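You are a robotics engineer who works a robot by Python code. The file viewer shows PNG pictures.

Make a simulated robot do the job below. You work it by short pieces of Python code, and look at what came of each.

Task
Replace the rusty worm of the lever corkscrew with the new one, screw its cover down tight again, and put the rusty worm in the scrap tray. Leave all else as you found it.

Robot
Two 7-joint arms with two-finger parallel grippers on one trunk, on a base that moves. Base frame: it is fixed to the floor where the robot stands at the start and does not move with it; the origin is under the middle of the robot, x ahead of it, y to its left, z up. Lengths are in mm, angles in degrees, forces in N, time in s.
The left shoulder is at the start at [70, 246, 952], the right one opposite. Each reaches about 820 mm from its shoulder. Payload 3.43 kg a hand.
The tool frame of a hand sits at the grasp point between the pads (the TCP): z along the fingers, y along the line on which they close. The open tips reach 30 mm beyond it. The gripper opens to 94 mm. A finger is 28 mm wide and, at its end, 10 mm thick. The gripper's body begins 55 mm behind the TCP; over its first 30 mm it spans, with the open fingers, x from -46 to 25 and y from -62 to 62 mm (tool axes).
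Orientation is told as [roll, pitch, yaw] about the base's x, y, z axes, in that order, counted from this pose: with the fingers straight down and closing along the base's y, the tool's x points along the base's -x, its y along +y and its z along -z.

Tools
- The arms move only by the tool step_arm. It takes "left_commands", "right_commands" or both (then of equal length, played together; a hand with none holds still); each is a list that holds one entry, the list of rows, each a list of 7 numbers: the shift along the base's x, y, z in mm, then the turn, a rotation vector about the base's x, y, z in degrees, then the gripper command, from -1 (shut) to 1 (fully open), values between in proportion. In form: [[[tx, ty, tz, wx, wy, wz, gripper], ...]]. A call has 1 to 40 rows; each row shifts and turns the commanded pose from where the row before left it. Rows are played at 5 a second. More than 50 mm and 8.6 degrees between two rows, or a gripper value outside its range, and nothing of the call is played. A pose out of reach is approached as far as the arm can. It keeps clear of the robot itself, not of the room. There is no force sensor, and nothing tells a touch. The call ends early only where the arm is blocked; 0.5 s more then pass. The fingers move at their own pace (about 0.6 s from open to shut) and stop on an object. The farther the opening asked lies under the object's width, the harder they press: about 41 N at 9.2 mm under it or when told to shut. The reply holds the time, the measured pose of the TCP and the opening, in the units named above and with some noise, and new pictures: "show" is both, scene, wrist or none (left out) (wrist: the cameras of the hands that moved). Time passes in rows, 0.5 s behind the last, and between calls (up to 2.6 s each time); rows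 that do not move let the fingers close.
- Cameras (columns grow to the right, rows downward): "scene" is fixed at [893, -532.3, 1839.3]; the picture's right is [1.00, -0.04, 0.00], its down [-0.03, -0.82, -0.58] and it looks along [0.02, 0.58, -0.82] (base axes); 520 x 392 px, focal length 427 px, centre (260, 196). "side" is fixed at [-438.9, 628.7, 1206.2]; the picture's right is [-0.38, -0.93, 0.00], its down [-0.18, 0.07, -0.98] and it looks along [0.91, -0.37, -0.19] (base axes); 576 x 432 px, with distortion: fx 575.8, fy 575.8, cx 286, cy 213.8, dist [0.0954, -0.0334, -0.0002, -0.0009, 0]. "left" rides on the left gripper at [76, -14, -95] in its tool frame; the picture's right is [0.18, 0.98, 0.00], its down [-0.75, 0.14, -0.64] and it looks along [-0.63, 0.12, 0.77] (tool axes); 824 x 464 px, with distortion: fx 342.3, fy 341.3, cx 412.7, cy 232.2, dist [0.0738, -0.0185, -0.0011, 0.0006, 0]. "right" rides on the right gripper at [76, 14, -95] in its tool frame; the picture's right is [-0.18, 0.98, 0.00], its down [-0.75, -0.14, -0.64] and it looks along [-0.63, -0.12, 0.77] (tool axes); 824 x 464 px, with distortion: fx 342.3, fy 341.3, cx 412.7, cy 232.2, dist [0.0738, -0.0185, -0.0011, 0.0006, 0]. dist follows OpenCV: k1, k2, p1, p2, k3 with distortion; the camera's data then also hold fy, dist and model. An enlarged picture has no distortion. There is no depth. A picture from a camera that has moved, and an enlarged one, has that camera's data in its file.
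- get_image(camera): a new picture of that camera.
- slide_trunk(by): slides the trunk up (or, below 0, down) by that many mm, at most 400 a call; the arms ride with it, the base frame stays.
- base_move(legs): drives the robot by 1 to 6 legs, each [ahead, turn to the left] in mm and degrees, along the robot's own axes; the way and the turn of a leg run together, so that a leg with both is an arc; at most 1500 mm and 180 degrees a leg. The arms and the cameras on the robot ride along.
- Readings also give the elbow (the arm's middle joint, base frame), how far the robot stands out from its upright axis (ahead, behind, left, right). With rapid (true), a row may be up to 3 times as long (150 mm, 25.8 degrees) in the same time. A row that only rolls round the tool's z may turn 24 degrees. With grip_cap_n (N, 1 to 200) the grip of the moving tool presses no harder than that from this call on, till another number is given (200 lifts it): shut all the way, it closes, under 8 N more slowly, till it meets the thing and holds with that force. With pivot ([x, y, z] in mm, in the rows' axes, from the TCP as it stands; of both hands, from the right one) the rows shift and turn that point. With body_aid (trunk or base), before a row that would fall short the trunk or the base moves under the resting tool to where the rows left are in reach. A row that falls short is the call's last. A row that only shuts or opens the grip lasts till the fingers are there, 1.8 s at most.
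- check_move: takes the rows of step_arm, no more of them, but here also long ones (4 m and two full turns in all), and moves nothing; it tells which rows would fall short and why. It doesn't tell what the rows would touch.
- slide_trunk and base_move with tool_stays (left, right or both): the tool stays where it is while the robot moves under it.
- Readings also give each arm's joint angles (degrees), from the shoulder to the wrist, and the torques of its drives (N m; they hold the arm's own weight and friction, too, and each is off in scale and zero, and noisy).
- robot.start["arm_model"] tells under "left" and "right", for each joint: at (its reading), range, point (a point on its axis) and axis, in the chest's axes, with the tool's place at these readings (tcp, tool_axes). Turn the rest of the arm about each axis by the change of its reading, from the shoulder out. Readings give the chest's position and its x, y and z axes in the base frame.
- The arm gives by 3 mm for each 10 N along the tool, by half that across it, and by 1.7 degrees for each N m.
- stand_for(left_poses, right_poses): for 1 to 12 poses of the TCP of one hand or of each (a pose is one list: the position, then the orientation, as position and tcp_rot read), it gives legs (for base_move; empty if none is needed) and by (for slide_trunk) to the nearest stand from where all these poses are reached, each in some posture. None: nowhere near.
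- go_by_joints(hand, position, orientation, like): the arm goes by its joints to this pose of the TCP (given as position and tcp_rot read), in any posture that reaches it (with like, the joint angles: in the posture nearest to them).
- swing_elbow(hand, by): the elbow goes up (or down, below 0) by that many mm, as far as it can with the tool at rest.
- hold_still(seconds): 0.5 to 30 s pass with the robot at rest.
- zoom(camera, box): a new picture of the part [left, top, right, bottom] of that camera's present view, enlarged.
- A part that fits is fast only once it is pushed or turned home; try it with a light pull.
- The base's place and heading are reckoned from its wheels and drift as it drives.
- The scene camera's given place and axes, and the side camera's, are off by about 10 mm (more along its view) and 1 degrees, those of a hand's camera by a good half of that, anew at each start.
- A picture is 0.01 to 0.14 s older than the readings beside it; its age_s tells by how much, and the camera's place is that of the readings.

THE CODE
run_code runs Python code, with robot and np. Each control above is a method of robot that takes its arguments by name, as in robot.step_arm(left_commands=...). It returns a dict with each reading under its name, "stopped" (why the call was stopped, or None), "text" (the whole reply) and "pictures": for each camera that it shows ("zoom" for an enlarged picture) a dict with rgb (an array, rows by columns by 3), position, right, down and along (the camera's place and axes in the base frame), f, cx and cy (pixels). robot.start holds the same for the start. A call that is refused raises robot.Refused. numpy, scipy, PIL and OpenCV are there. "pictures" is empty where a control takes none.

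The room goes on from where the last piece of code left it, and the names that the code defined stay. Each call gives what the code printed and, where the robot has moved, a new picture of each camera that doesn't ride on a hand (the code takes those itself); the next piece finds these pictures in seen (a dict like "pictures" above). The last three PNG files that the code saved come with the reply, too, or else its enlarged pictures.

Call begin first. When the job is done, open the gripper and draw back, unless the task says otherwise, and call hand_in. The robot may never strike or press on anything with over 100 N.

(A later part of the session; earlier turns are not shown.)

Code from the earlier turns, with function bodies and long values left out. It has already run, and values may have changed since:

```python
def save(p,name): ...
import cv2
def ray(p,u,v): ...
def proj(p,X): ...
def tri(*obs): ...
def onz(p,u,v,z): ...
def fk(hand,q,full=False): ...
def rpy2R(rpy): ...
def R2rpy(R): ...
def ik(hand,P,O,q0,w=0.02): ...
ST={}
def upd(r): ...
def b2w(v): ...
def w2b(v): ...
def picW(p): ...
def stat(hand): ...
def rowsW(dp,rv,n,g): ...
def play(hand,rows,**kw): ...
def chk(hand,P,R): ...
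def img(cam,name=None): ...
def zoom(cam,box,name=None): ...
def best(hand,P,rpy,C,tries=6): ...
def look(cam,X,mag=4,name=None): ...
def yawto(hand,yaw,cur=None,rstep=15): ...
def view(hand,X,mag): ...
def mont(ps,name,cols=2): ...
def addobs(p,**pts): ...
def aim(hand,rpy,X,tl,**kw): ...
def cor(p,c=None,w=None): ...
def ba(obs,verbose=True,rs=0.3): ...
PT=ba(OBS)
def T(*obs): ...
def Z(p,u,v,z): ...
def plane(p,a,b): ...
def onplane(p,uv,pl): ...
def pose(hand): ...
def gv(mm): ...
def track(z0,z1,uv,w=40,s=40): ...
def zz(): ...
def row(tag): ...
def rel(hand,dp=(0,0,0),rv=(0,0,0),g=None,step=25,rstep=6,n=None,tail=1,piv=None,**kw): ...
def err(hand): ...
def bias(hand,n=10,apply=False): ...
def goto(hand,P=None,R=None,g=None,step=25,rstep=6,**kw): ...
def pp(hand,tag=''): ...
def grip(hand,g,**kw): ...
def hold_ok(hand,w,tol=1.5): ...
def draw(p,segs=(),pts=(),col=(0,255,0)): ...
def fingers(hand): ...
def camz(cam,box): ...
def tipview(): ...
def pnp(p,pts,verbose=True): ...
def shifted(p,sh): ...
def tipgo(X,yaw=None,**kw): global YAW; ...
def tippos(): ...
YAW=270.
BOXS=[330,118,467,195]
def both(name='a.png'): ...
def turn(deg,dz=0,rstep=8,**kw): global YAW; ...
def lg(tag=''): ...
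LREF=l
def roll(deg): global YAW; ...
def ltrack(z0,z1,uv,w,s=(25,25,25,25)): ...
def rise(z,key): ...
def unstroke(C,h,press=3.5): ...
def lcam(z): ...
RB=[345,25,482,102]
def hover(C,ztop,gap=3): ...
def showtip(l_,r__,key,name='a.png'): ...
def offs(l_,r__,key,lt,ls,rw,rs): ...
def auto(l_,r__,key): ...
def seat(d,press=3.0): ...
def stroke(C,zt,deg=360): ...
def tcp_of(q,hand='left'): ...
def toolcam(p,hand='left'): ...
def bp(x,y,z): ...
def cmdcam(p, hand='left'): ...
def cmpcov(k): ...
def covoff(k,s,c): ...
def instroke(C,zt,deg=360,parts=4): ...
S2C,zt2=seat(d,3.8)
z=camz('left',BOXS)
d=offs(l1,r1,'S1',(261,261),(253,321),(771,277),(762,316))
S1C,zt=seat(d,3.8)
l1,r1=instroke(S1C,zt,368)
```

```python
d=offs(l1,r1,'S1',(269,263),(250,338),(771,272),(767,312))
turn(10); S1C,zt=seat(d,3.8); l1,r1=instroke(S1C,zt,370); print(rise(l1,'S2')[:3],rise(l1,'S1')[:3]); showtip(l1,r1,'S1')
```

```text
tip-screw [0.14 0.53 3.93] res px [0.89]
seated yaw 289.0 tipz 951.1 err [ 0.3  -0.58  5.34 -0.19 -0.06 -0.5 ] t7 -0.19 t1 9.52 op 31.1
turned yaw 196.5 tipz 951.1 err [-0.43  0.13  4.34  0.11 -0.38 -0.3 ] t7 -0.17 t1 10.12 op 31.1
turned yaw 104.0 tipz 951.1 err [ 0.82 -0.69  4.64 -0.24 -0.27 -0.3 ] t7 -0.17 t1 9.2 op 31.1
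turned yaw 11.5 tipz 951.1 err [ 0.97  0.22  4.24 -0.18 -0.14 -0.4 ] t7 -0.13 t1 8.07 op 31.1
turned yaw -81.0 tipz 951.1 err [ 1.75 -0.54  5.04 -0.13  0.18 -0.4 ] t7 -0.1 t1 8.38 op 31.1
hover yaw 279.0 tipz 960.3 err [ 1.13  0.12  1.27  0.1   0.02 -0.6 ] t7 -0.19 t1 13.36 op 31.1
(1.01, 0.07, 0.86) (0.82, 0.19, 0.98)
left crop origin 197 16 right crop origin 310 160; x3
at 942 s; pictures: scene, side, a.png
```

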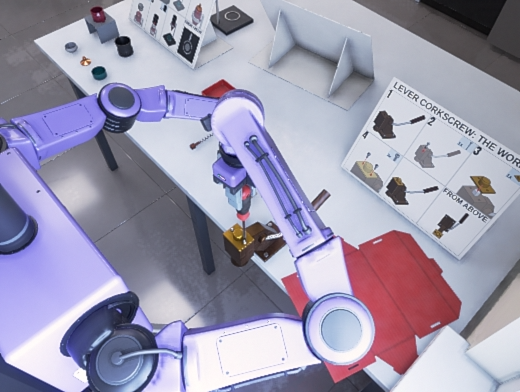

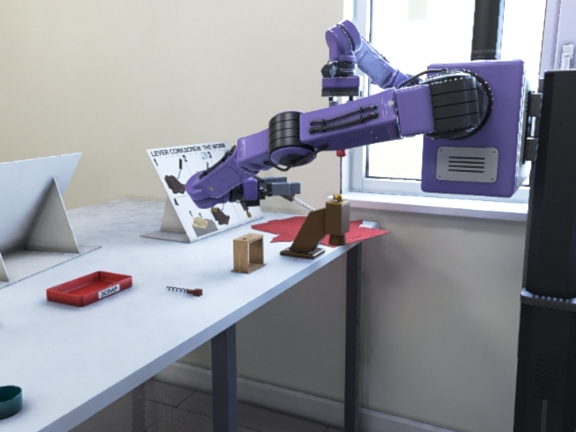

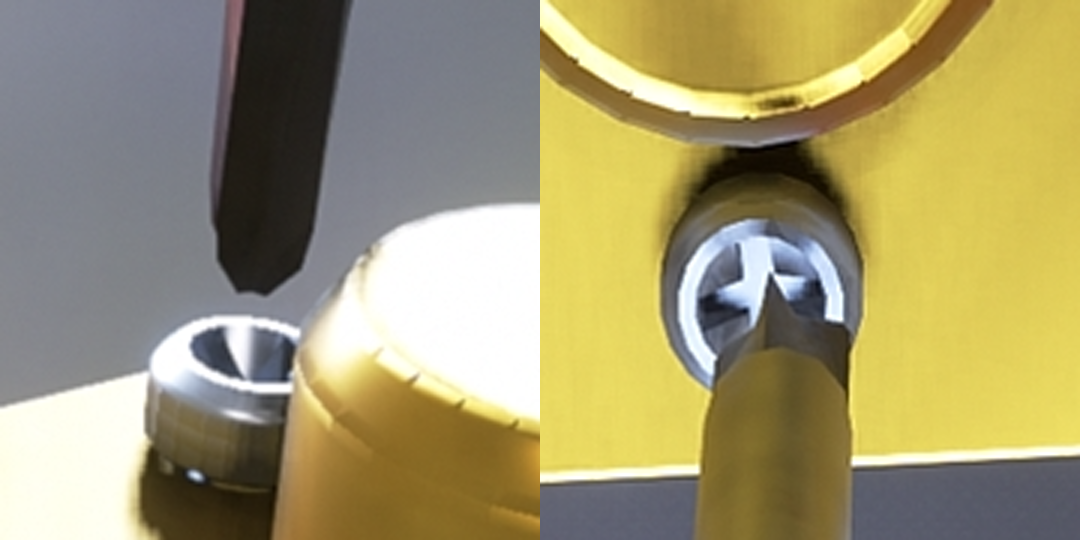

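```python
def t7(n=3):
    v=[]
    for i in range(n): upd(robot.hold_still(seconds=0.5)); v.append(ST['right_joint torques'][6])
    return np.mean(v)
d=offs(l1,r1,'S1',(254,293),(248,354),(772,272),(760,304))
turn(10); S1C,zt=seat(d,4.5)
for i in range(3): turn(-93); lg('turned')
base=t7(); print('base',base)
while YAW>-80:
    turn(-10); t=t7(2); lg('t7 %.2f'%(t-base))
    if abs(t-base)>0.15: break
l2,r2_=camz('left',BOXS),camz('right',RB); showtip(l2,r2_,'S1')
```

```text
tip-screw [0.41 0.01 3.11] res px [1.7]
seated yaw 289.0 tipz 949.9 err [ 1.01  1.02  6.18 -0.16 -0.16 -0.5 ] t7 -0.15 t1 10.11 op 31.1
turned yaw 196.0 tipz 949.9 err [ 1.05  0.18  5.88 -0.01 -0.32 -0.5 ] t7 -0.11 t1 10.14 op 31.1
turned yaw 103.0 tipz 949.9 err [ 2.1   0.31  5.08 -0.32 -0.38 -0.2 ] t7 -0.17 t1 9.25 op 31.1
turned yaw 10.0 tipz 949.9 err [ 0.15  0.29  3.98 -0.48 -0.18 -0.1 ] t7 -0.15 t1 8.27 op 31.1
base -0.16
t7 0.01 yaw 0.0 tipz 949.9 err [ 0.7   0.97  4.58 -0.4   0.   -0.4 ] t7 -0.14 t1 7.9 op 31.1
t7 0.01 yaw -10.0 tipz 949.9 err [ 1.79  0.52  5.68 -0.12 -0.08 -0.3 ] t7 -0.12 t1 7.91 op 31.1
t7 -0.01 yaw -20.0 tipz 949.9 err [ 1.55  1.06  5.68 -0.35 -0.08 -0.3 ] t7 -0.18 t1 7.41 op 31.1
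t7 -0.01 yaw -30.0 tipz 949.9 err [ 1.07  0.63  4.98 -0.36 -0.02 -0.3 ] t7 -0.17 t1 7.26 op 31.1
t7 -0.02 yaw -40.0 tipz 949.9 err [ 1.54 -0.3   4.48 -0.29  0.12 -0.4 ] t7 -0.15 t1 7.39 op 31.1
t7 -0.04 yaw -50.0 tipz 949.9 err [ 1.32 -0.09  4.48 -0.    0.   -0.6 ] t7 -0.21 t1 7.14 op 31.1
t7 -0.01 yaw -60.0 tipz 949.9 err [ 1.37  1.13  5.18 -0.17 -0.1  -0.2 ] t7 -0.17 t1 7.21 op 31.1
t7 0.01 yaw -70.0 tipz 949.9 err [ 0.94  1.36  4.38 -0.32 -0.01 -0.4 ] t7 -0.13 t1 7.08 op 31.1
t7 -0.02 yaw -80.0 tipz 949.9 err [ 1.04 -0.21  4.08 -0.2  -0.03 -0.5 ] t7 -0.16 t1 7.14 op 31.1
left crop origin 197 16 right crop origin 310 160; x3
at 972 s; pictures: scene, side, a.png
```

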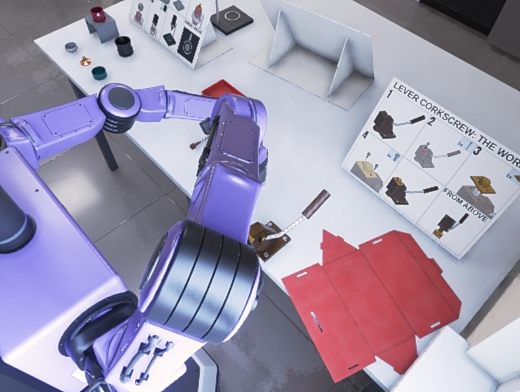

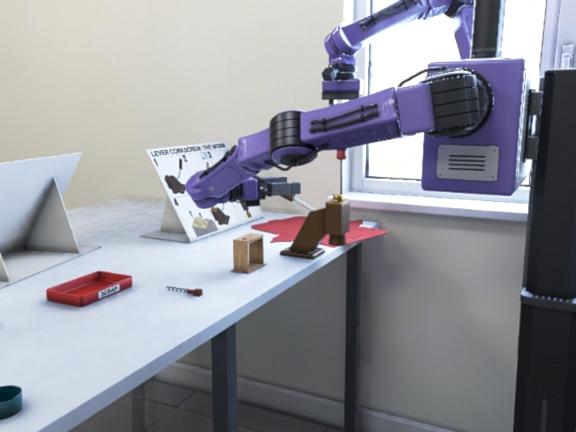

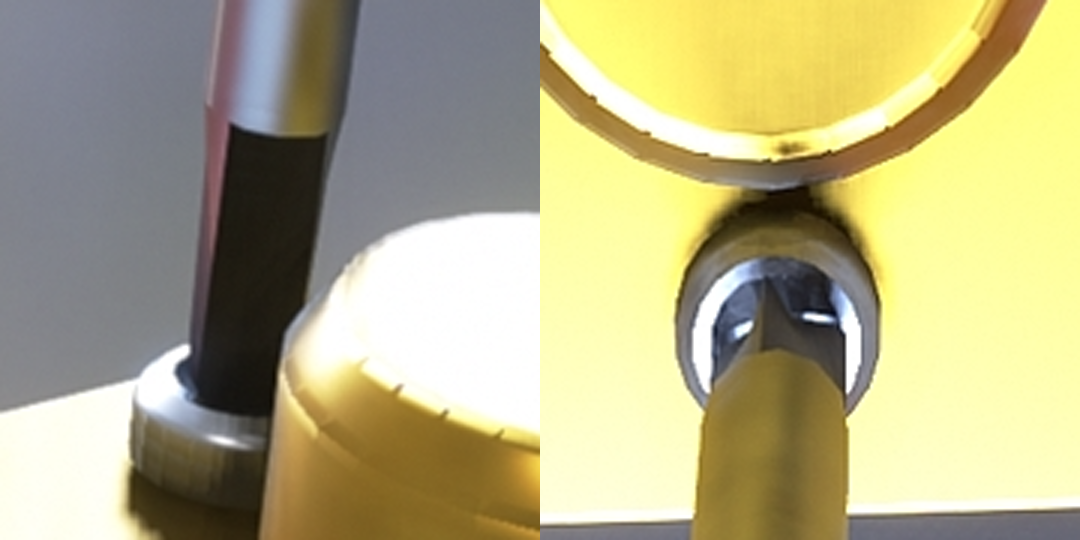

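```python
tipgo((*S1C,zt+12),step=3); turn(279-YAW); l1,r1=hover(S1C,zt-0.8,3.5); print(rise(l1,'S2')[:3],rise(l1,'S1')[:3]); showtip(l1,r1,'S1'); mont([l1,LREF],'b.png',1)
```

```text
hover yaw 279.0 tipz 959.9 err [ 1.98  0.81  1.78 -0.2  -0.03 -0.4 ] t7 -0.19 t1 13.08 op 31.1
(0.99, 0.03, 0.87) (0.07, 0.18, 0.98)
left crop origin 197 16 right crop origin 310 160; x3
at 985 s; pictures: scene, side, a.png, b.png
```

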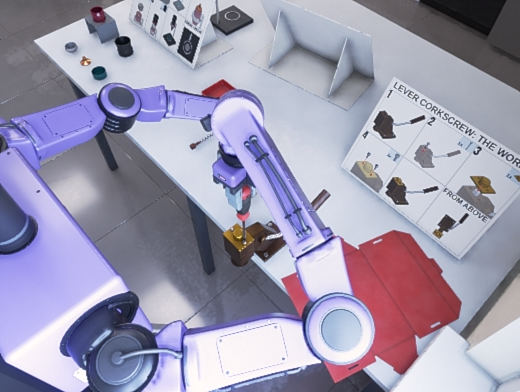

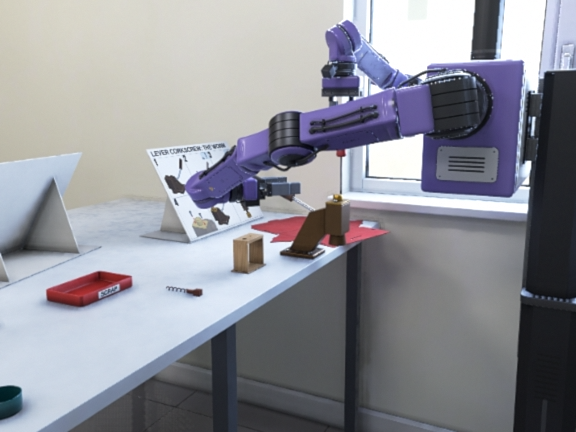

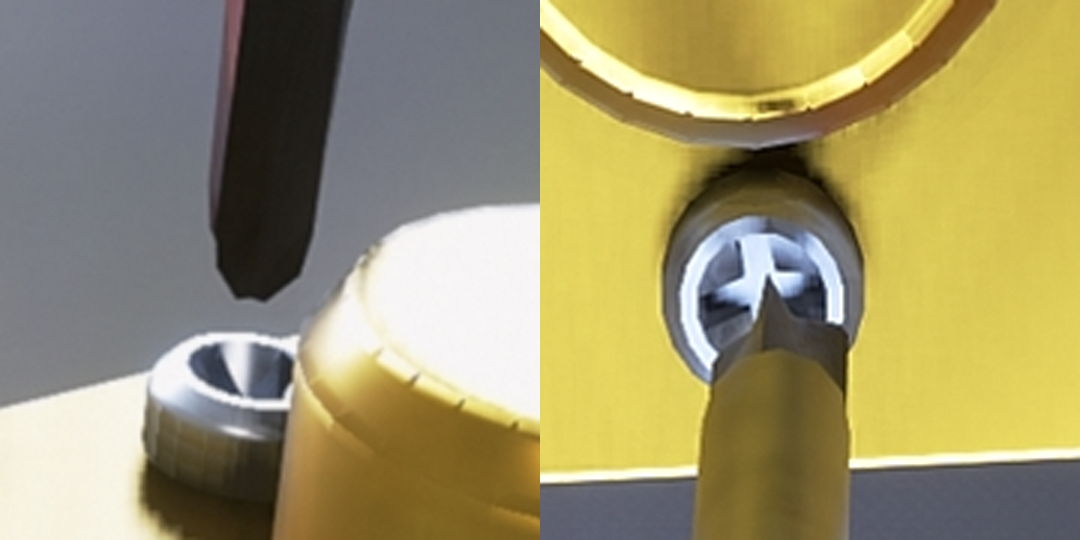

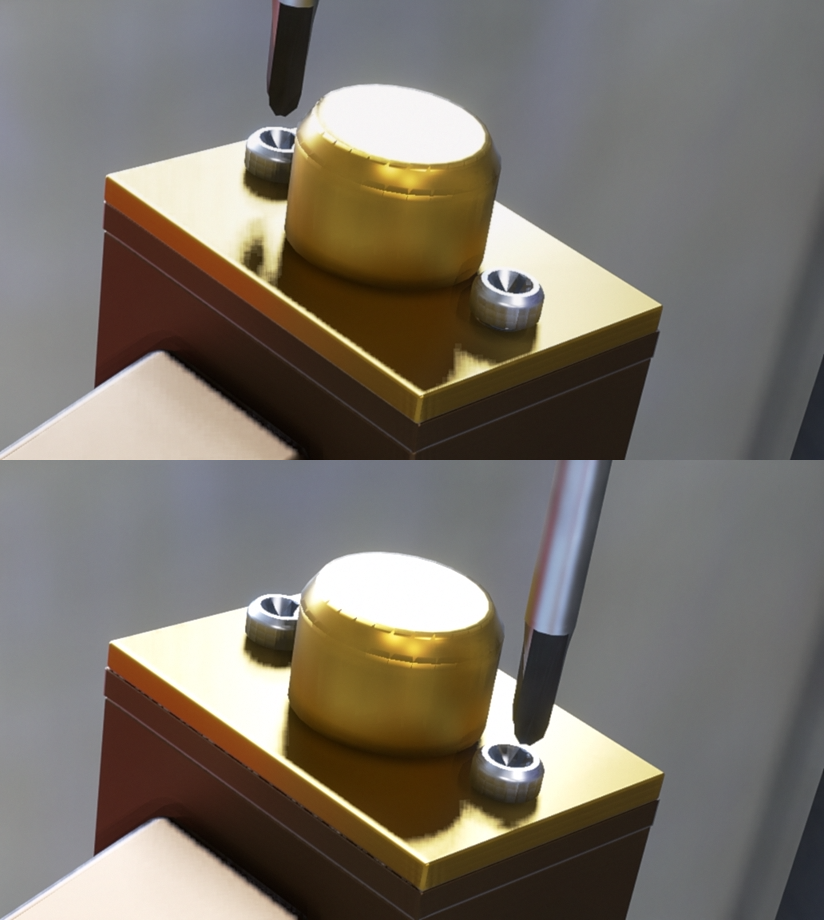

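```python
d=offs(l1,r1,'S1',(253,298),(246,371),(769,273),(761,302))
turn(10); S1C,zt=seat(d,5.5); base=t7(4); print('base',base); ims=[]
for i in range(15):
    turn(-6); t=t7(2); lg('t7 %.2f'%(t-base))
    if i%3==2: ims.append(cv2.resize(camz('right',RB)['rgb'][200:310,335:445],None,fx=2.5,fy=2.5,interpolation=cv2.INTER_CUBIC))
    if abs(t-base)>0.25: break
ims.append(cv2.resize(camz('right',RB)['rgb'][200:310,335:445],None,fx=2.5,fy=2.5,interpolation=cv2.INTER_CUBIC)); mont(ims,'a.png',3)
```

```text
tip-screw [ 0.3  -0.03  3.63] res px [0.78]
seated yaw 289.0 tipz 948.0 err [ 0.3   0.27  6.51 -0.12 -0.25 -0.4 ] t7 -0.19 t1 9.0 op 31.1
base -0.1625
t7 0.02 yaw 283.0 tipz 948.0 err [ 1.49  0.72  5.81  0.04 -0.19 -0.3 ] t7 -0.15 t1 9.53 op 31.1
t7 0.02 yaw 277.0 tipz 948.0 err [ 1.73  0.69  5.81  0.    0.   -0.5 ] t7 -0.13 t1 9.55 op 31.1
t7 0.00 yaw 271.0 tipz 948.0 err [ 1.03  1.73  5.71  0.   -0.1  -0.4 ] t7 -0.18 t1 9.84 op 31.1
t7 0.02 yaw 265.0 tipz 948.0 err [ 1.72  0.07  5.91 -0.01 -0.1  -0.3 ] t7 -0.14 t1 9.71 op 31.1
t7 -0.02 yaw 259.0 tipz 948.0 err [ 2.3  -0.16  6.71  0.18 -0.14 -0.4 ] t7 -0.2 t1 8.73 op 31.1
t7 -0.00 yaw 253.0 tipz 948.0 err [ 1.24  0.76  6.71  0.1  -0.35 -0.3 ] t7 -0.15 t1 9.87 op 31.1
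t7 0.00 yaw 247.0 tipz 948.0 err [ 0.75  0.96  6.71 -0.07 -0.41 -0.3 ] t7 -0.18 t1 9.29 op 31.1
t7 0.04 yaw 241.0 tipz 948.0 err [ 0.95 -0.05  6.21  0.08 -0.27 -0.1 ] t7 -0.14 t1 9.36 op 31.1
t7 -0.02 yaw 235.0 tipz 948.0 err [ 0.97  0.43  6.21  0.13 -0.34 -0.4 ] t7 -0.16 t1 9.35 op 31.1
t7 0.03 yaw 229.0 tipz 948.0 err [ 0.47  0.58  6.21 -0.11 -0.43 -0.1 ] t7 -0.15 t1 10.1 op 31.1
t7 0.02 yaw 223.0 tipz 948.0 err [ 1.66  0.39  6.11 -0.01 -0.28 -0.3 ] t7 -0.15 t1 9.08 op 31.1
t7 0.05 yaw 217.0 tipz 948.0 err [ 1.01  0.33  7.01  0.06 -0.58 -0.2 ] t7 -0.15 t1 9.3 op 31.1
t7 0.04 yaw 211.0 tipz 948.0 err [ 1.35  0.49  7.01  0.03 -0.45 -0.2 ] t7 -0.12 t1 8.98 op 31.1
t7 0.05 yaw 205.0 tipz 948.0 err [ 0.71  0.86  6.81  0.07 -0.63 -0.1 ] t7 -0.15 t1 9.15 op 31.1
t7 0.05 yaw 199.0 tipz 948.0 err [ 0.89  0.93  6.81 -0.03 -0.54 -0.2 ] t7 -0.12 t1 9.26 op 31.1
at 1017 s; pictures: scene, side, a.png
```

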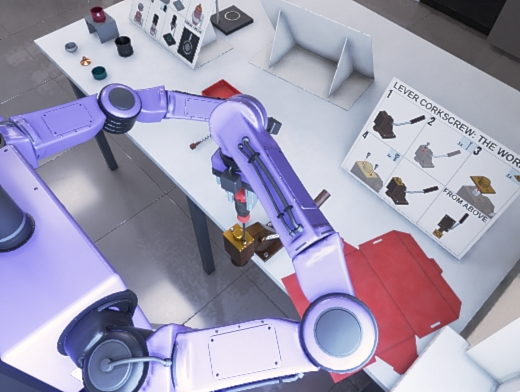

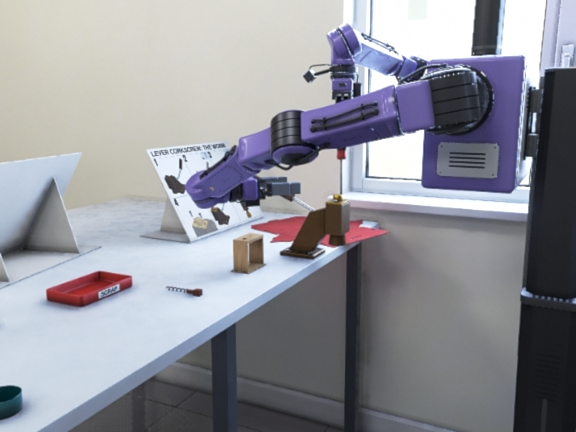

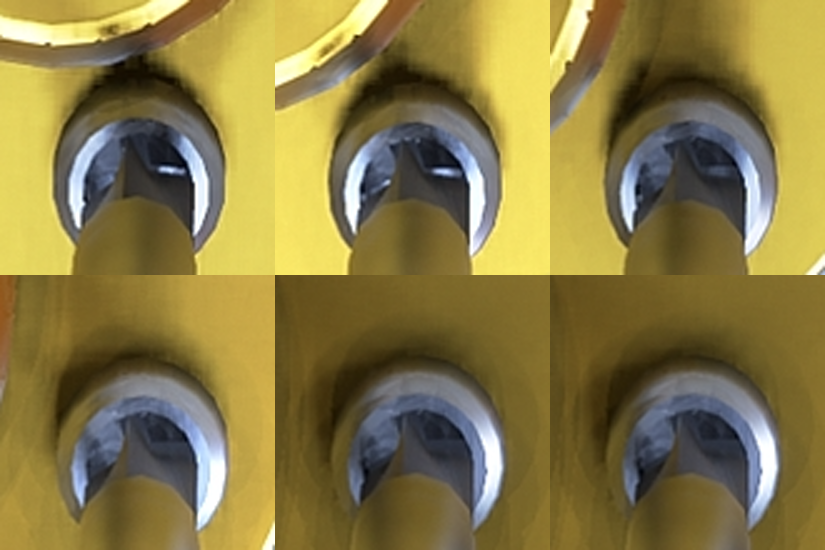

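```python
def crop(): return cv2.resize(camz('right',RB)['rgb'][200:310,335:445],None,fx=2.5,fy=2.5,interpolation=cv2.INTER_CUBIC)
ims=[]
for i in range(12):
    turn(-6); t=t7(3); lg('t7 %.2f'%(t-base))
    if i%2==1: ims.append(crop())
    if abs(t-base)>0.25: break
ims.append(crop()); mont(ims,'a.png',4); save(camz('left',BOXS),'b.png')
```

```text
t7 0.09 yaw 193.0 tipz 948.0 err [ 1.61  0.84  6.21  0.01 -0.51 -0.4 ] t7 -0.09 t1 8.78 op 31.1
t7 0.08 yaw 187.0 tipz 948.0 err [ 1.64  0.67  6.21  0.06 -0.5  -0.1 ] t7 -0.14 t1 8.75 op 31.1
t7 0.10 yaw 181.0 tipz 948.0 err [ 0.8   0.21  6.71  0.21 -0.5   0.  ] t7 -0.07 t1 8.69 op 31.1
t7 0.08 yaw 175.0 tipz 948.0 err [ 1.01  0.03  6.71  0.07 -0.31  0.1 ] t7 -0.11 t1 8.65 op 31.1
t7 0.11 yaw 169.0 tipz 948.0 err [ 0.65  0.08  6.71  0.1  -0.53 -0.1 ] t7 -0.08 t1 8.74 op 31.1
t7 0.04 yaw 163.0 tipz 948.0 err [ 0.68  0.72  6.71 -0.15 -0.48 -0.1 ] t7 -0.11 t1 8.38 op 31.0
t7 0.08 yaw 157.0 tipz 948.0 err [ 1.34  1.6   5.41 -0.16 -0.37 -0.3 ] t7 -0.09 t1 8.56 op 31.1
t7 0.11 yaw 151.0 tipz 948.0 err [ 1.48  1.36  5.41 -0.02 -0.45 -0.1 ] t7 -0.04 t1 8.46 op 30.9
t7 0.09 yaw 145.0 tipz 948.0 err [ 0.81 -0.18  6.71 -0.04 -0.58 -0.3 ] t7 -0.08 t1 8.35 op 30.9
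t7 0.09 yaw 139.0 tipz 948.0 err [ 0.96 -0.47  6.61  0.04 -0.56  0.  ] t7 -0.09 t1 8.51 op 30.9
t7 0.09 yaw 133.0 tipz 948.0 err [ 0.98 -0.    6.61 -0.16 -0.56  0.  ] t7 -0.11 t1 8.24 op 30.9
t7 0.18 yaw 127.0 tipz 948.0 err [ 0.99 -0.2   6.61 -0.06 -0.42 -0.2 ] t7 0.01 t1 8.35 op 30.9
at 1043 s; pictures: scene, side, a.png, b.png
```

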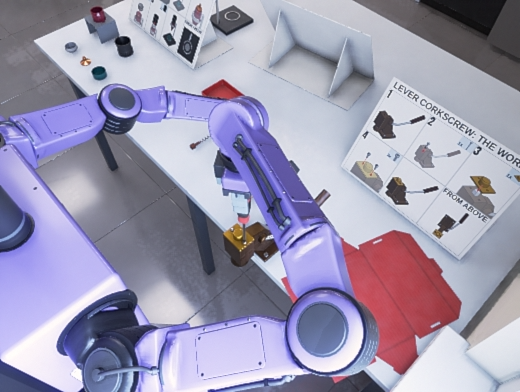

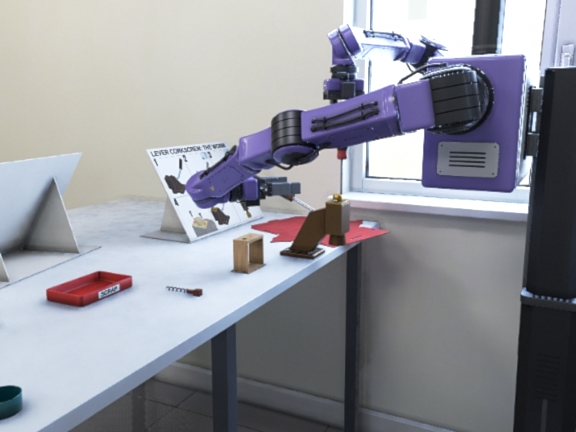

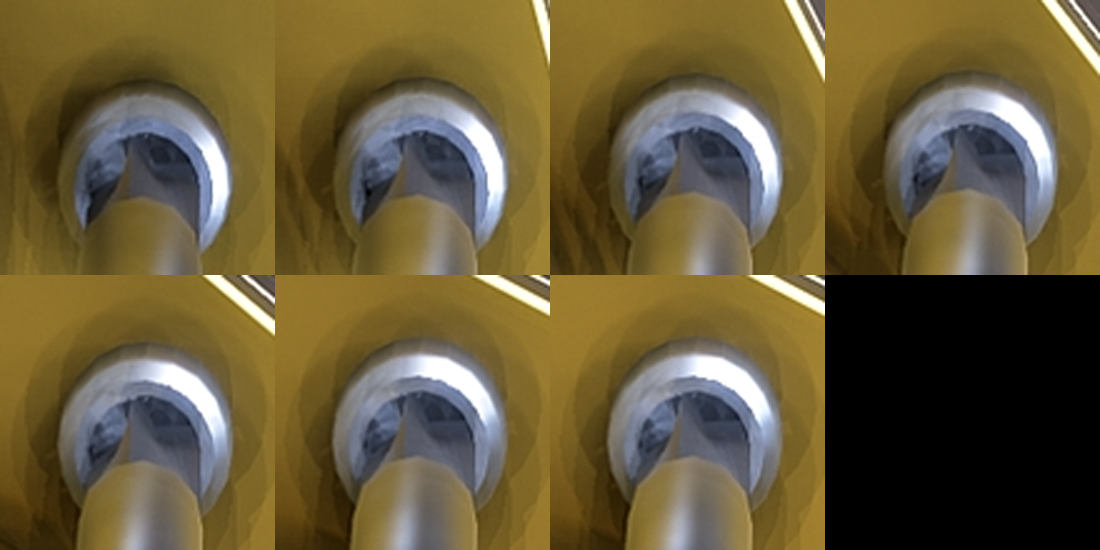

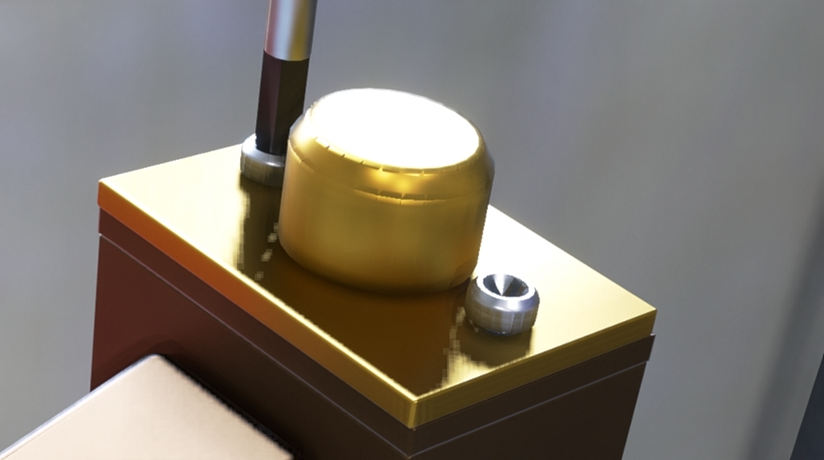

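```python
ims=[crop()]
for i in range(6):
    turn(-3); t=t7(4); lg('t7 %.2f'%(t-base)); ims.append(crop())
    if abs(t-base)>0.3: break
mont(ims,'a.png',4); save(camz('right',[330,20,490,240]),'b.png')
```

```text
t7 0.12 yaw 124.0 tipz 948.0 err [ 0.95 -0.2   6.61 -0.03 -0.5  -0.1 ] t7 -0.04 t1 8.37 op 30.9
t7 0.12 yaw 121.0 tipz 948.0 err [ 2.55  0.64  5.91 -0.1  -0.41 -0.4 ] t7 -0.1 t1 8.31 op 30.9
t7 0.07 yaw 118.0 tipz 948.0 err [ 2.15  0.67  5.91 -0.17 -0.54 -0.3 ] t7 -0.12 t1 8.41 op 30.9
t7 0.12 yaw 115.0 tipz 948.0 err [ 1.04  1.55  6.41 -0.01 -0.45  0.  ] t7 -0.09 t1 8.22 op 30.9
t7 0.07 yaw 112.0 tipz 948.0 err [ 1.23  1.33  6.41 -0.13 -0.48  0.  ] t7 -0.07 t1 8.38 op 31.0
t7 0.08 yaw 109.0 tipz 948.0 err [ 1.31  1.6   6.41  0.04 -0.41  0.  ] t7 -0.07 t1 8.21 op 31.0
at 1060 s; pictures: scene, side, a.png, b.png
```

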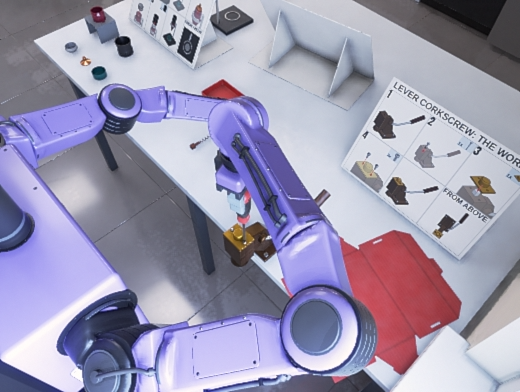

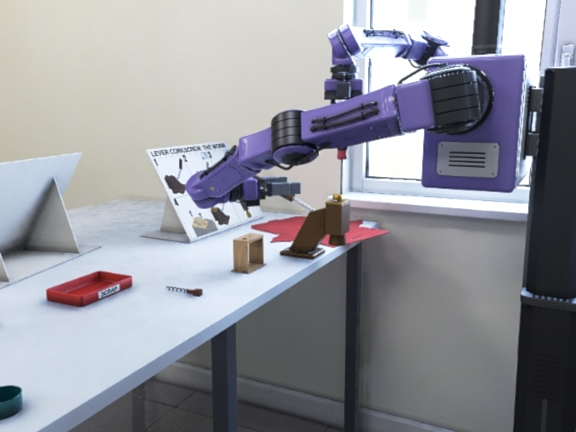

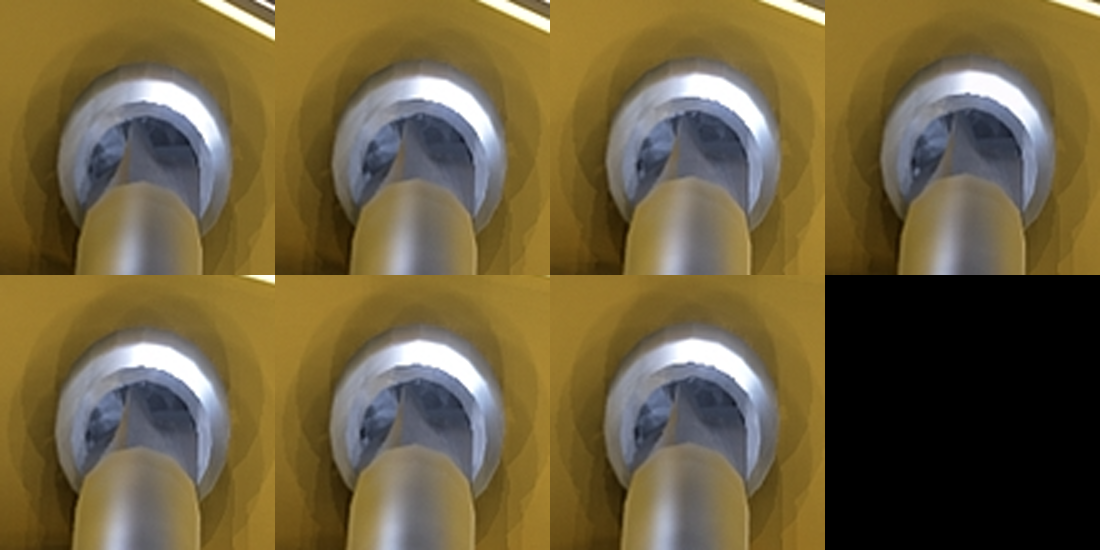

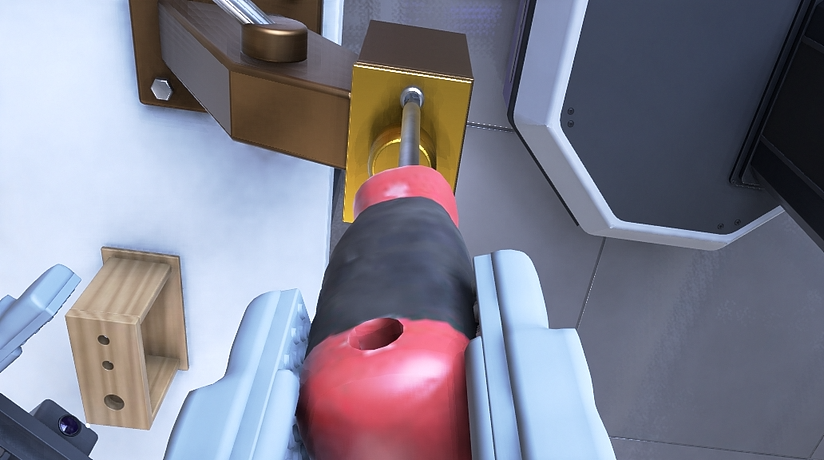

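```python
tipgo((*S1C,zt+12),step=3); YS1=YAW; ra=camz('right',RB); turn(279-YAW); tipgo((*S1C,zt+10),step=2)
l1,r1=camz('left',BOXS),camz('right',RB); print(rise(l1,'S2'),rise(l1,'S1')); 
mont([l1,LREF],'a.png',1); mont([r1,ra],'b.png',1)
s=zoom('side',[322,188,355,213],'c.png')
```

```text
(1.23, 0.46, 0.87, array([-7.02, -4.7 ], dtype=float32), array([-4.13, -6.82], dtype=float32)) (0.17, 0.64, 0.92, array([-7.02, -4.7 ], dtype=float32), array([-4.13, -6.82], dtype=float32))
at 1067 s; pictures: scene, side, a.png, b.png, c.png
```

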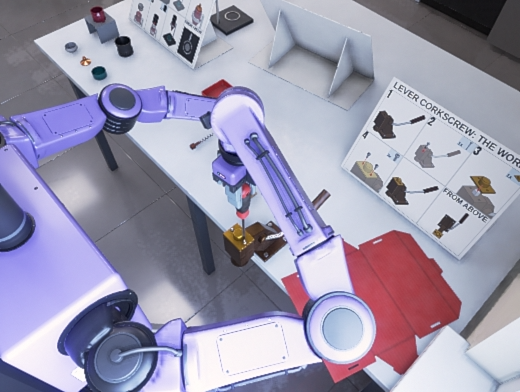

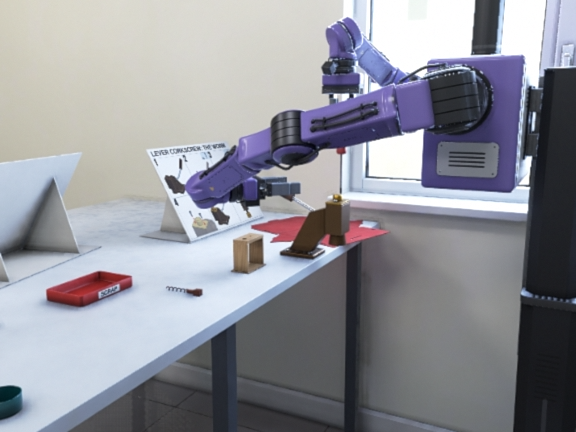

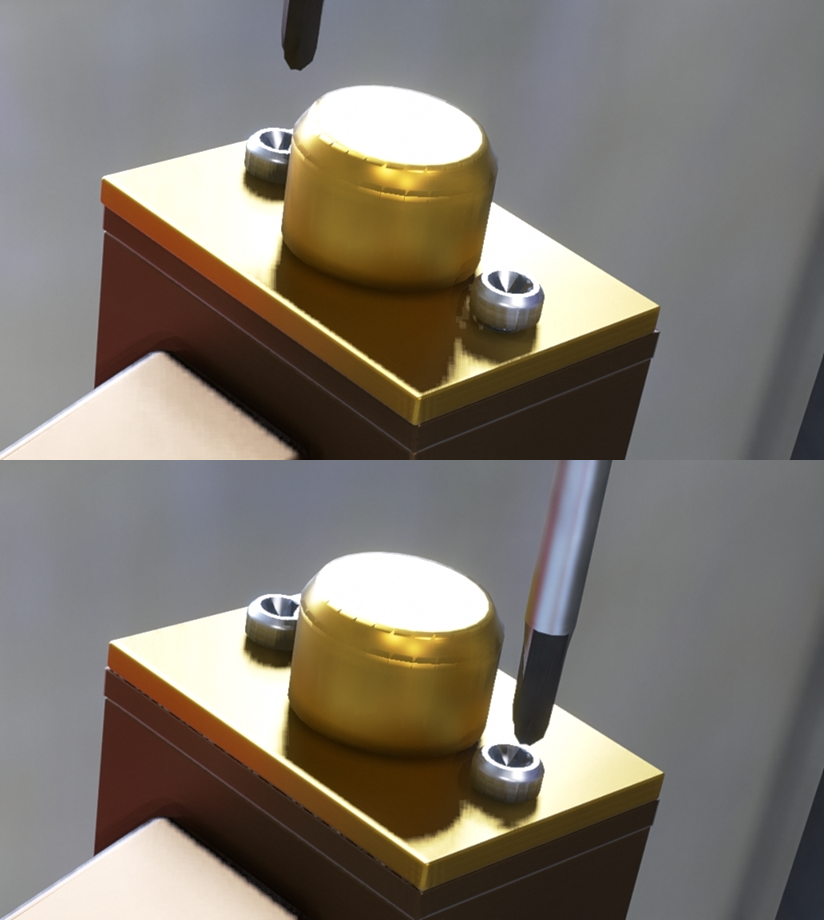

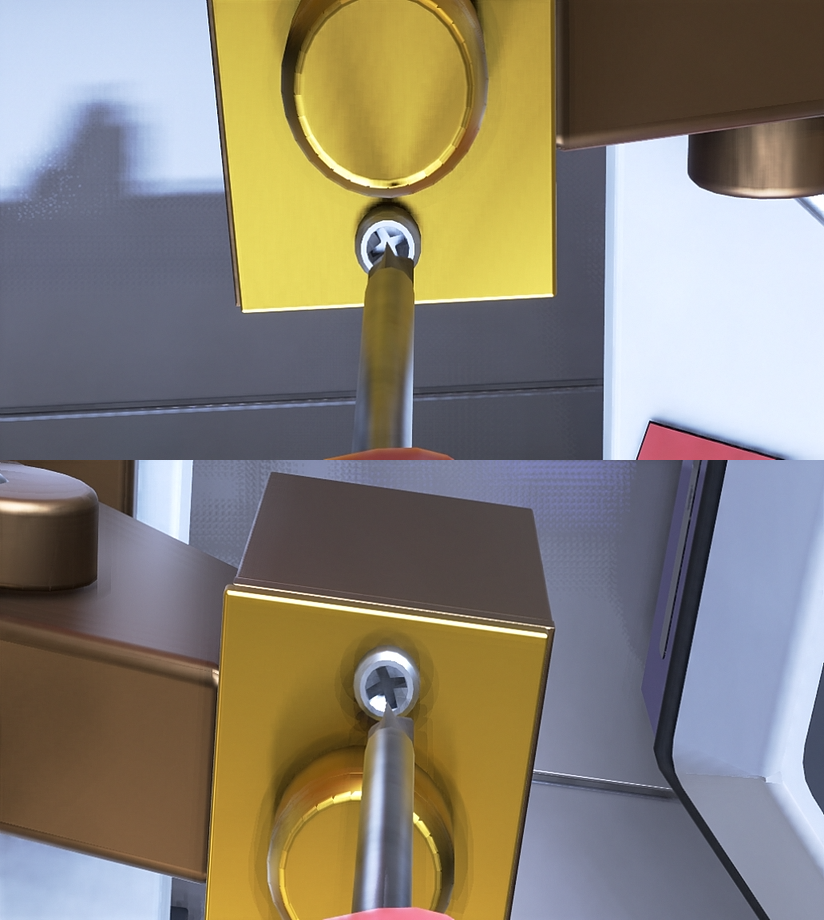

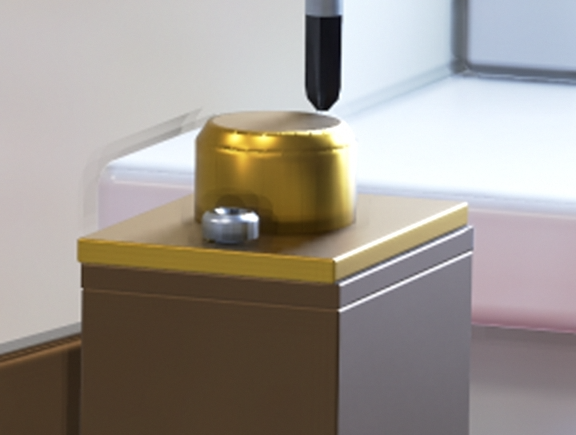

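```python
S1_done=(l1,r1)
tipgo((*S1C,985),step=4); S2C=S1C-(PT['S1']-PT['S2'])[:2]; tipgo((*S2C,985),step=8)
l1,r1=hover(S2C,957.0,3.5); showtip(l1,r1,'S2')
def rise2(z,key):
    uv0={'S2':(510,305),'S1':(270,155)}[key]; w={'S2':(26,17),'S1':(20,15)}[key]
    c=np.mean([ltrack(LREF,z,uv,(14,12),(20,20,20,20))[0] for uv in [(162,362),(108,242),(652,368)]],0)
    d_,mx=ltrack(LREF,z,uv0,w,(20,120,40,20)); d_=d_-c
    q=cor(LREF); j=proj(q,PT[key]+[0,0,1])-proj(q,PT[key])
    return round(float(d_@j/(j@j)),2),round(float(np.cross(j,d_)/(j@j)),2),round(mx,2)
print([ltrack(LREF,l1,uv,(14,12),(20,20,20,20)) for uv in [(162,362),(108,242),(652,368)]])
print(rise2(l1,'S2'),rise2(l1,'S1'))
```

```text
hover yaw 279.0 tipz 960.5 err [ 1.13  1.69  1.5   0.11 -0.08 -0.4 ] t7 -0.18 t1 13.42 op 31.0
left crop origin 430 167 right crop origin 310 160; x3
[(array([-1.31, -7.31], dtype=float32), 0.9946580529212952), (array([-1.06, -6.81], dtype=float32), 0.9978232979774475), (array([ 0.07, -8.15], dtype=float32), 0.9974007606506348)]
(0.96, -0.23, 0.96) (-0.09, -0.05, 0.94)
at 1073 s; pictures: scene, side, a.png
```

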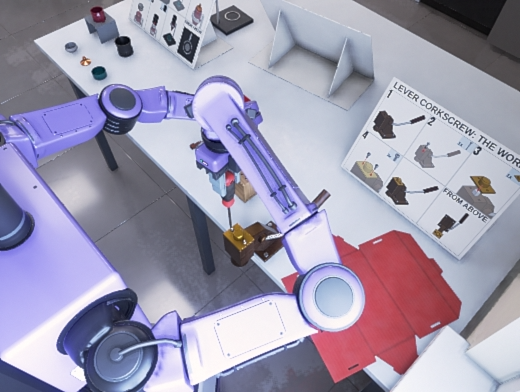

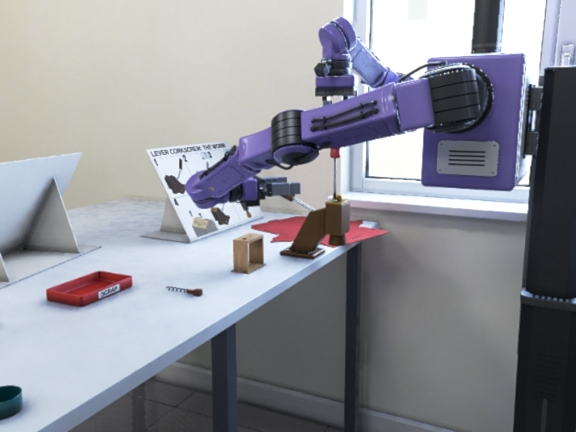

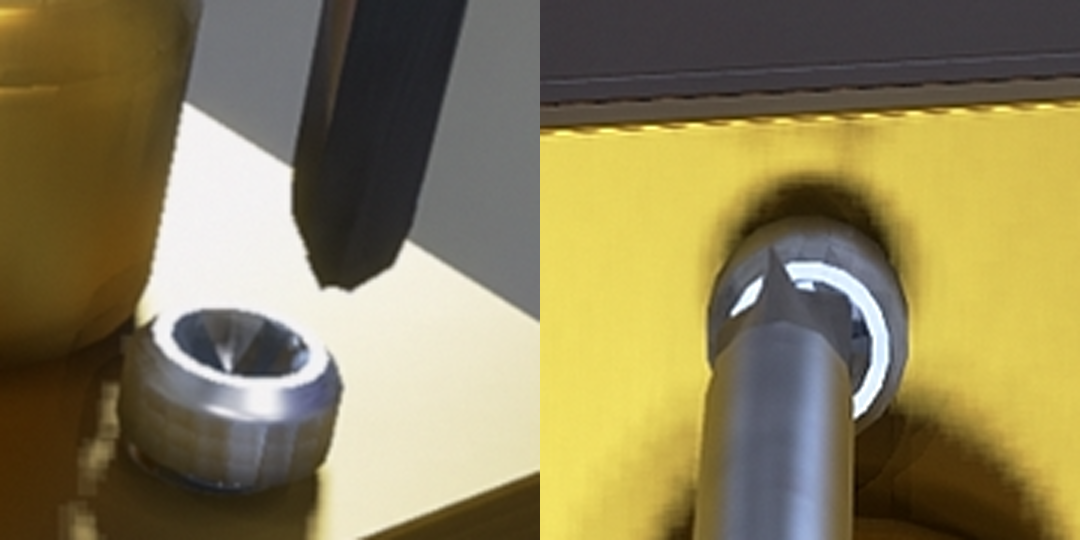

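```python
d=offs(l1,r1,'S2',(336,288),(241,344),(772,246),(806,350))
tp=tippos(); S2C=tp[:2]-d[:2]; zt=tp[2]-d[2]
l1,r1=hover(S2C,zt,3.5); showtip(l1,r1,'S2'); save(camz('right',[330,20,490,240]),'b.png')
```

```text
tip-screw [-1.42  3.16  3.97] res px [0.51]
hover yaw 279.0 tipz 960.0 err [ 2.86  0.37  1.07  0.11 -0.08 -0.4 ] t7 -0.17 t1 13.27 op 31.0
left crop origin 430 167 right crop origin 310 160; x3
at 1075 s; pictures: scene, side, a.png, b.png
```

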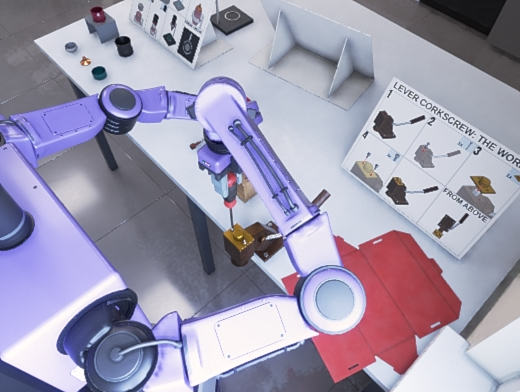

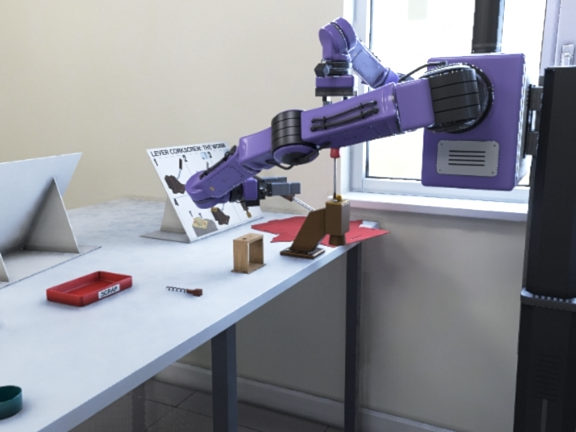

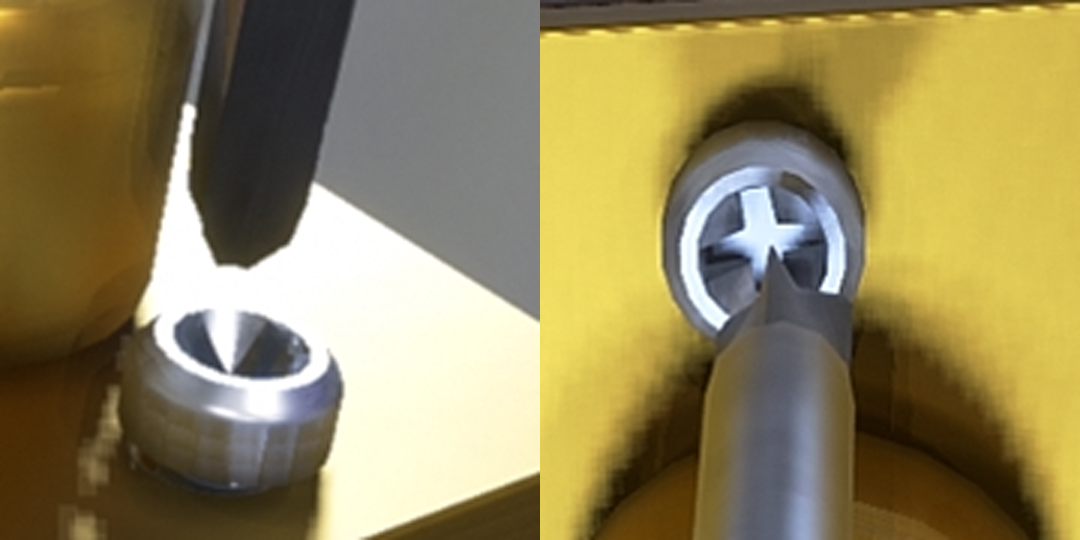

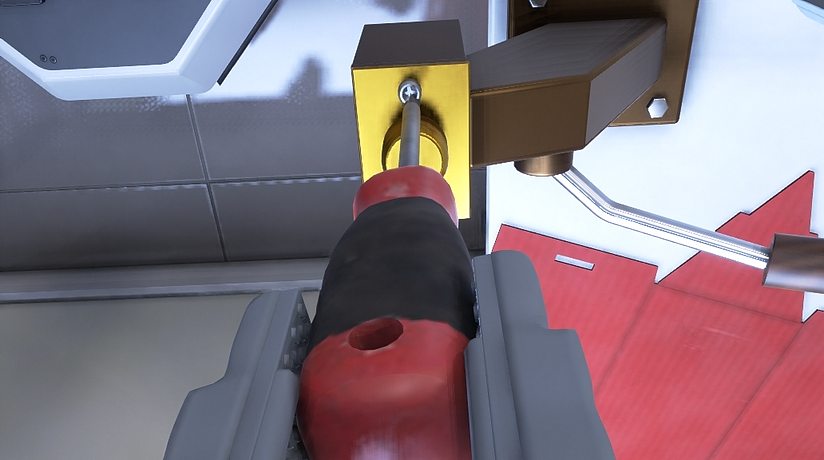

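```python
def tipfromwing(r__,rw):
    q=cor(r__); P,R=pose('right'); X=P+R@np.array([0,0,198.])
    J=np.array([proj(q,X+R@e)-proj(q,X) for e in np.eye(3)[:2]]).T
    uv=np.array([310,160])+(np.array(rw)-[540,0]-1)/3
    return np.r_[np.array([0.44,0.44])+np.linalg.solve(J,uv-np.array([391.7,236.5])),198.3]
TIP=tipfromwing(r1,(773,246)); print(TIP)
d=offs(l1,r1,'S2',(234,267),(241,346),(773,246),(763,253))
turn(10); S2C,zt=seat(d,4.2); l1,r1=instroke(S2C,zt,370); print(rise2(l1,'S2'),rise2(l1,'S1')); showtip(l1,r1,'S2')
```

```text
[ -0.08  -0.24 198.3 ]
tip-screw [ 0.37 -1.06  3.3 ] res px [0.48]
seated yaw 289.0 tipz 949.7 err [ 0.27  1.    7.07 -0.09 -0.03 -0.4 ] t7 -0.11 t1 10.42 op 31.0
turned yaw 196.5 tipz 949.7 err [ 2.41  1.04  5.77 -0.2  -0.37 -0.3 ] t7 -0.14 t1 10.37 op 31.0
turned yaw 104.0 tipz 949.7 err [ 0.95  1.45  5.27 -0.75 -0.29 -0.2 ] t7 -0.15 t1 9.34 op 31.0
turned yaw 11.5 tipz 949.7 err [ 0.31  0.91  5.07 -0.41  0.02 -0.3 ] t7 -0.14 t1 9.09 op 31.0
turned yaw -81.0 tipz 949.7 err [ 1.87  0.32  4.17 -0.03  0.2  -0.5 ] t7 -0.2 t1 7.74 op 31.0
hover yaw 279.0 tipz 959.4 err [ 1.61  0.8   2.49  0.07  0.21 -0.2 ] t7 -0.15 t1 13.53 op 31.0
(0.18, -0.2, 0.87) (-0.13, -0.07, 0.93)
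left crop origin 430 167 right crop origin 310 160; x3
at 1103 s; pictures: scene, side, a.png
```

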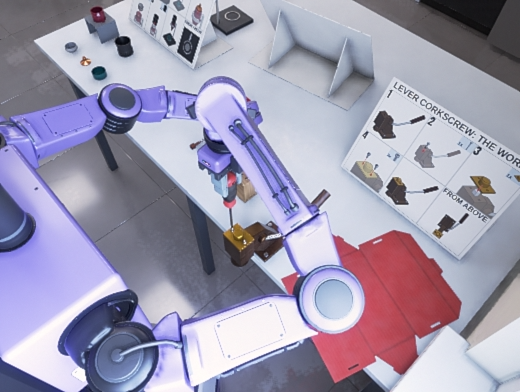

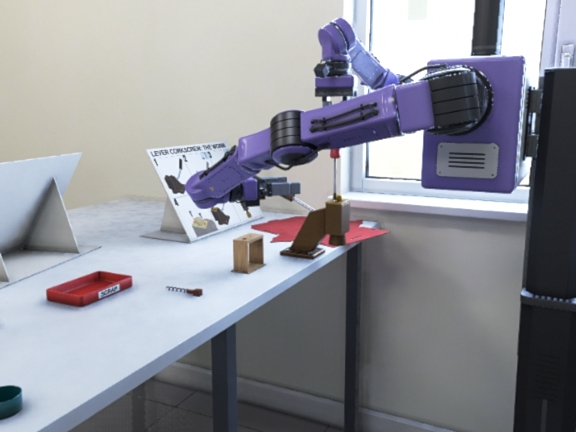

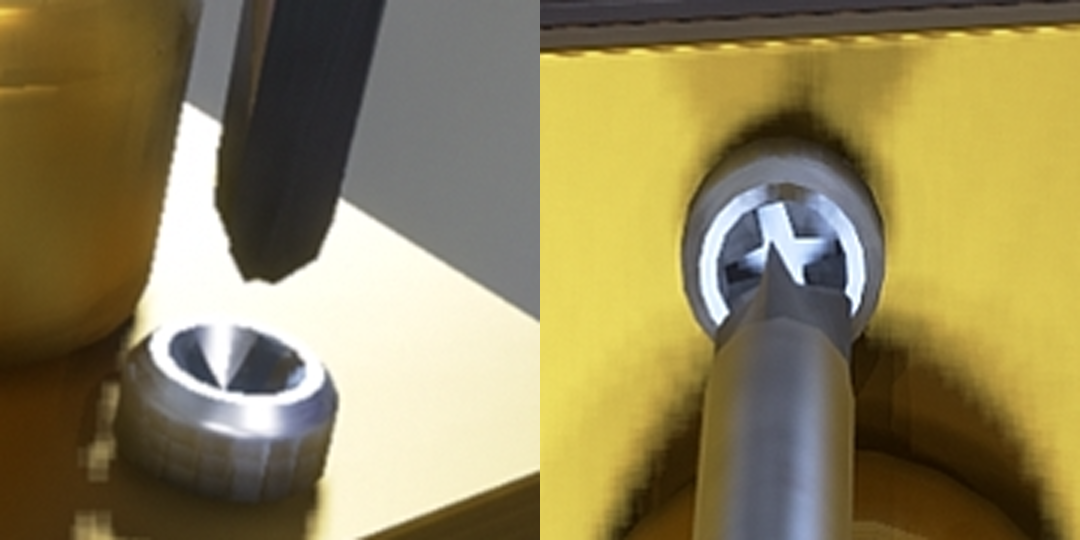

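```python
def ortho(p,X,half=7,ppm=20):
    q=cor(p); n_=int(2*half*ppm); s=(np.arange(n_)+0.5)/ppm-half
    src=np.float32([proj(q,np.array(X)+[a_,b_,0]) for a_,b_ in [(half,half),(half,-half),(-half,-half),(-half,half)]])
    M=cv2.getPerspectiveTransform(src,np.float32([[0,0],[n_,0],[n_,n_],[0,n_]]))
    return cv2.warpPerspective(np.ascontiguousarray(p['rgb']),M,(n_,n_),flags=cv2.INTER_CUBIC)
d=offs(l1,r1,'S2',(261,281),(237,360),(772,240),(782,270))
turn(10); tp=tippos(); S2C=tp[:2]-d[:2]; zt=tp[2]-d[2]
tipgo((*S2C,zt+12),step=3); ims=[ortho(camz('right',RB),PT['S2'])]; base=t7(6); print('base',base)
def bite(C,zt,key,deg,press=5.5):
    tipgo((*C,zt+1),step=3); tipgo((*C,zt-2.8-press),step=1.5); lg('seated')
    turn(-deg,rstep=5); t=t7(5); lg('t7 %.2f'%(t-base))
    tipgo((*C,zt+12),step=2); z=camz('left',BOXS); print('   height',rise2(z,key)); return ortho(camz('right',RB),PT[key])
for i in range(4): ims.append(bite(S2C,zt,'S2',35))
mont(ims,'a.png',5)
```

```text
tip-screw [-0.44 -0.05  3.62] res px [0.08]
base -0.1466666666666667
seated yaw 289.0 tipz 947.5 err [ 0.9   0.05  6.71 -0.13  0.06 -0.4 ] t7 -0.16 t1 9.62 op 31.0
t7 -0.04 yaw 254.0 tipz 947.5 err [ 1.44  1.52  7.01  0.1  -0.03 -0.5 ] t7 -0.21 t1 9.67 op 31.0
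   height (0.15, -0.18, 0.91)
seated yaw 254.0 tipz 947.5 err [ 1.52  1.46  7.21  0.14 -0.25 -0.4 ] t7 -0.1 t1 9.39 op 31.0
t7 -0.01 yaw 219.0 tipz 947.5 err [ 1.68  0.97  7.41 -0.23 -0.19 -0.2 ] t7 -0.15 t1 8.92 op 31.0
   height (0.08, -0.21, 0.86)
seated yaw 219.0 tipz 947.5 err [ 2.21  0.67  7.31  0.03 -0.36 -0.4 ] t7 -0.12 t1 9.27 op 30.9
t7 0.06 yaw 184.0 tipz 947.5 err [ 2.31  0.91  7.31 -0.27 -0.52 -0.4 ] t7 -0.12 t1 8.55 op 30.9
   height (0.09, -0.14, 0.85)
seated yaw 184.0 tipz 947.5 err [-0.05  1.05  6.21 -0.28 -0.32 -0.6 ] t7 -0.15 t1 7.56 op 30.9
t7 0.05 yaw 149.0 tipz 947.5 err [-0.67  1.85  6.41 -0.48 -0.41 -0.3 ] t7 -0.19 t1 7.83 op 30.9
   height (0.02, -0.19, 0.91)
at 1148 s; pictures: scene, side, a.png
```

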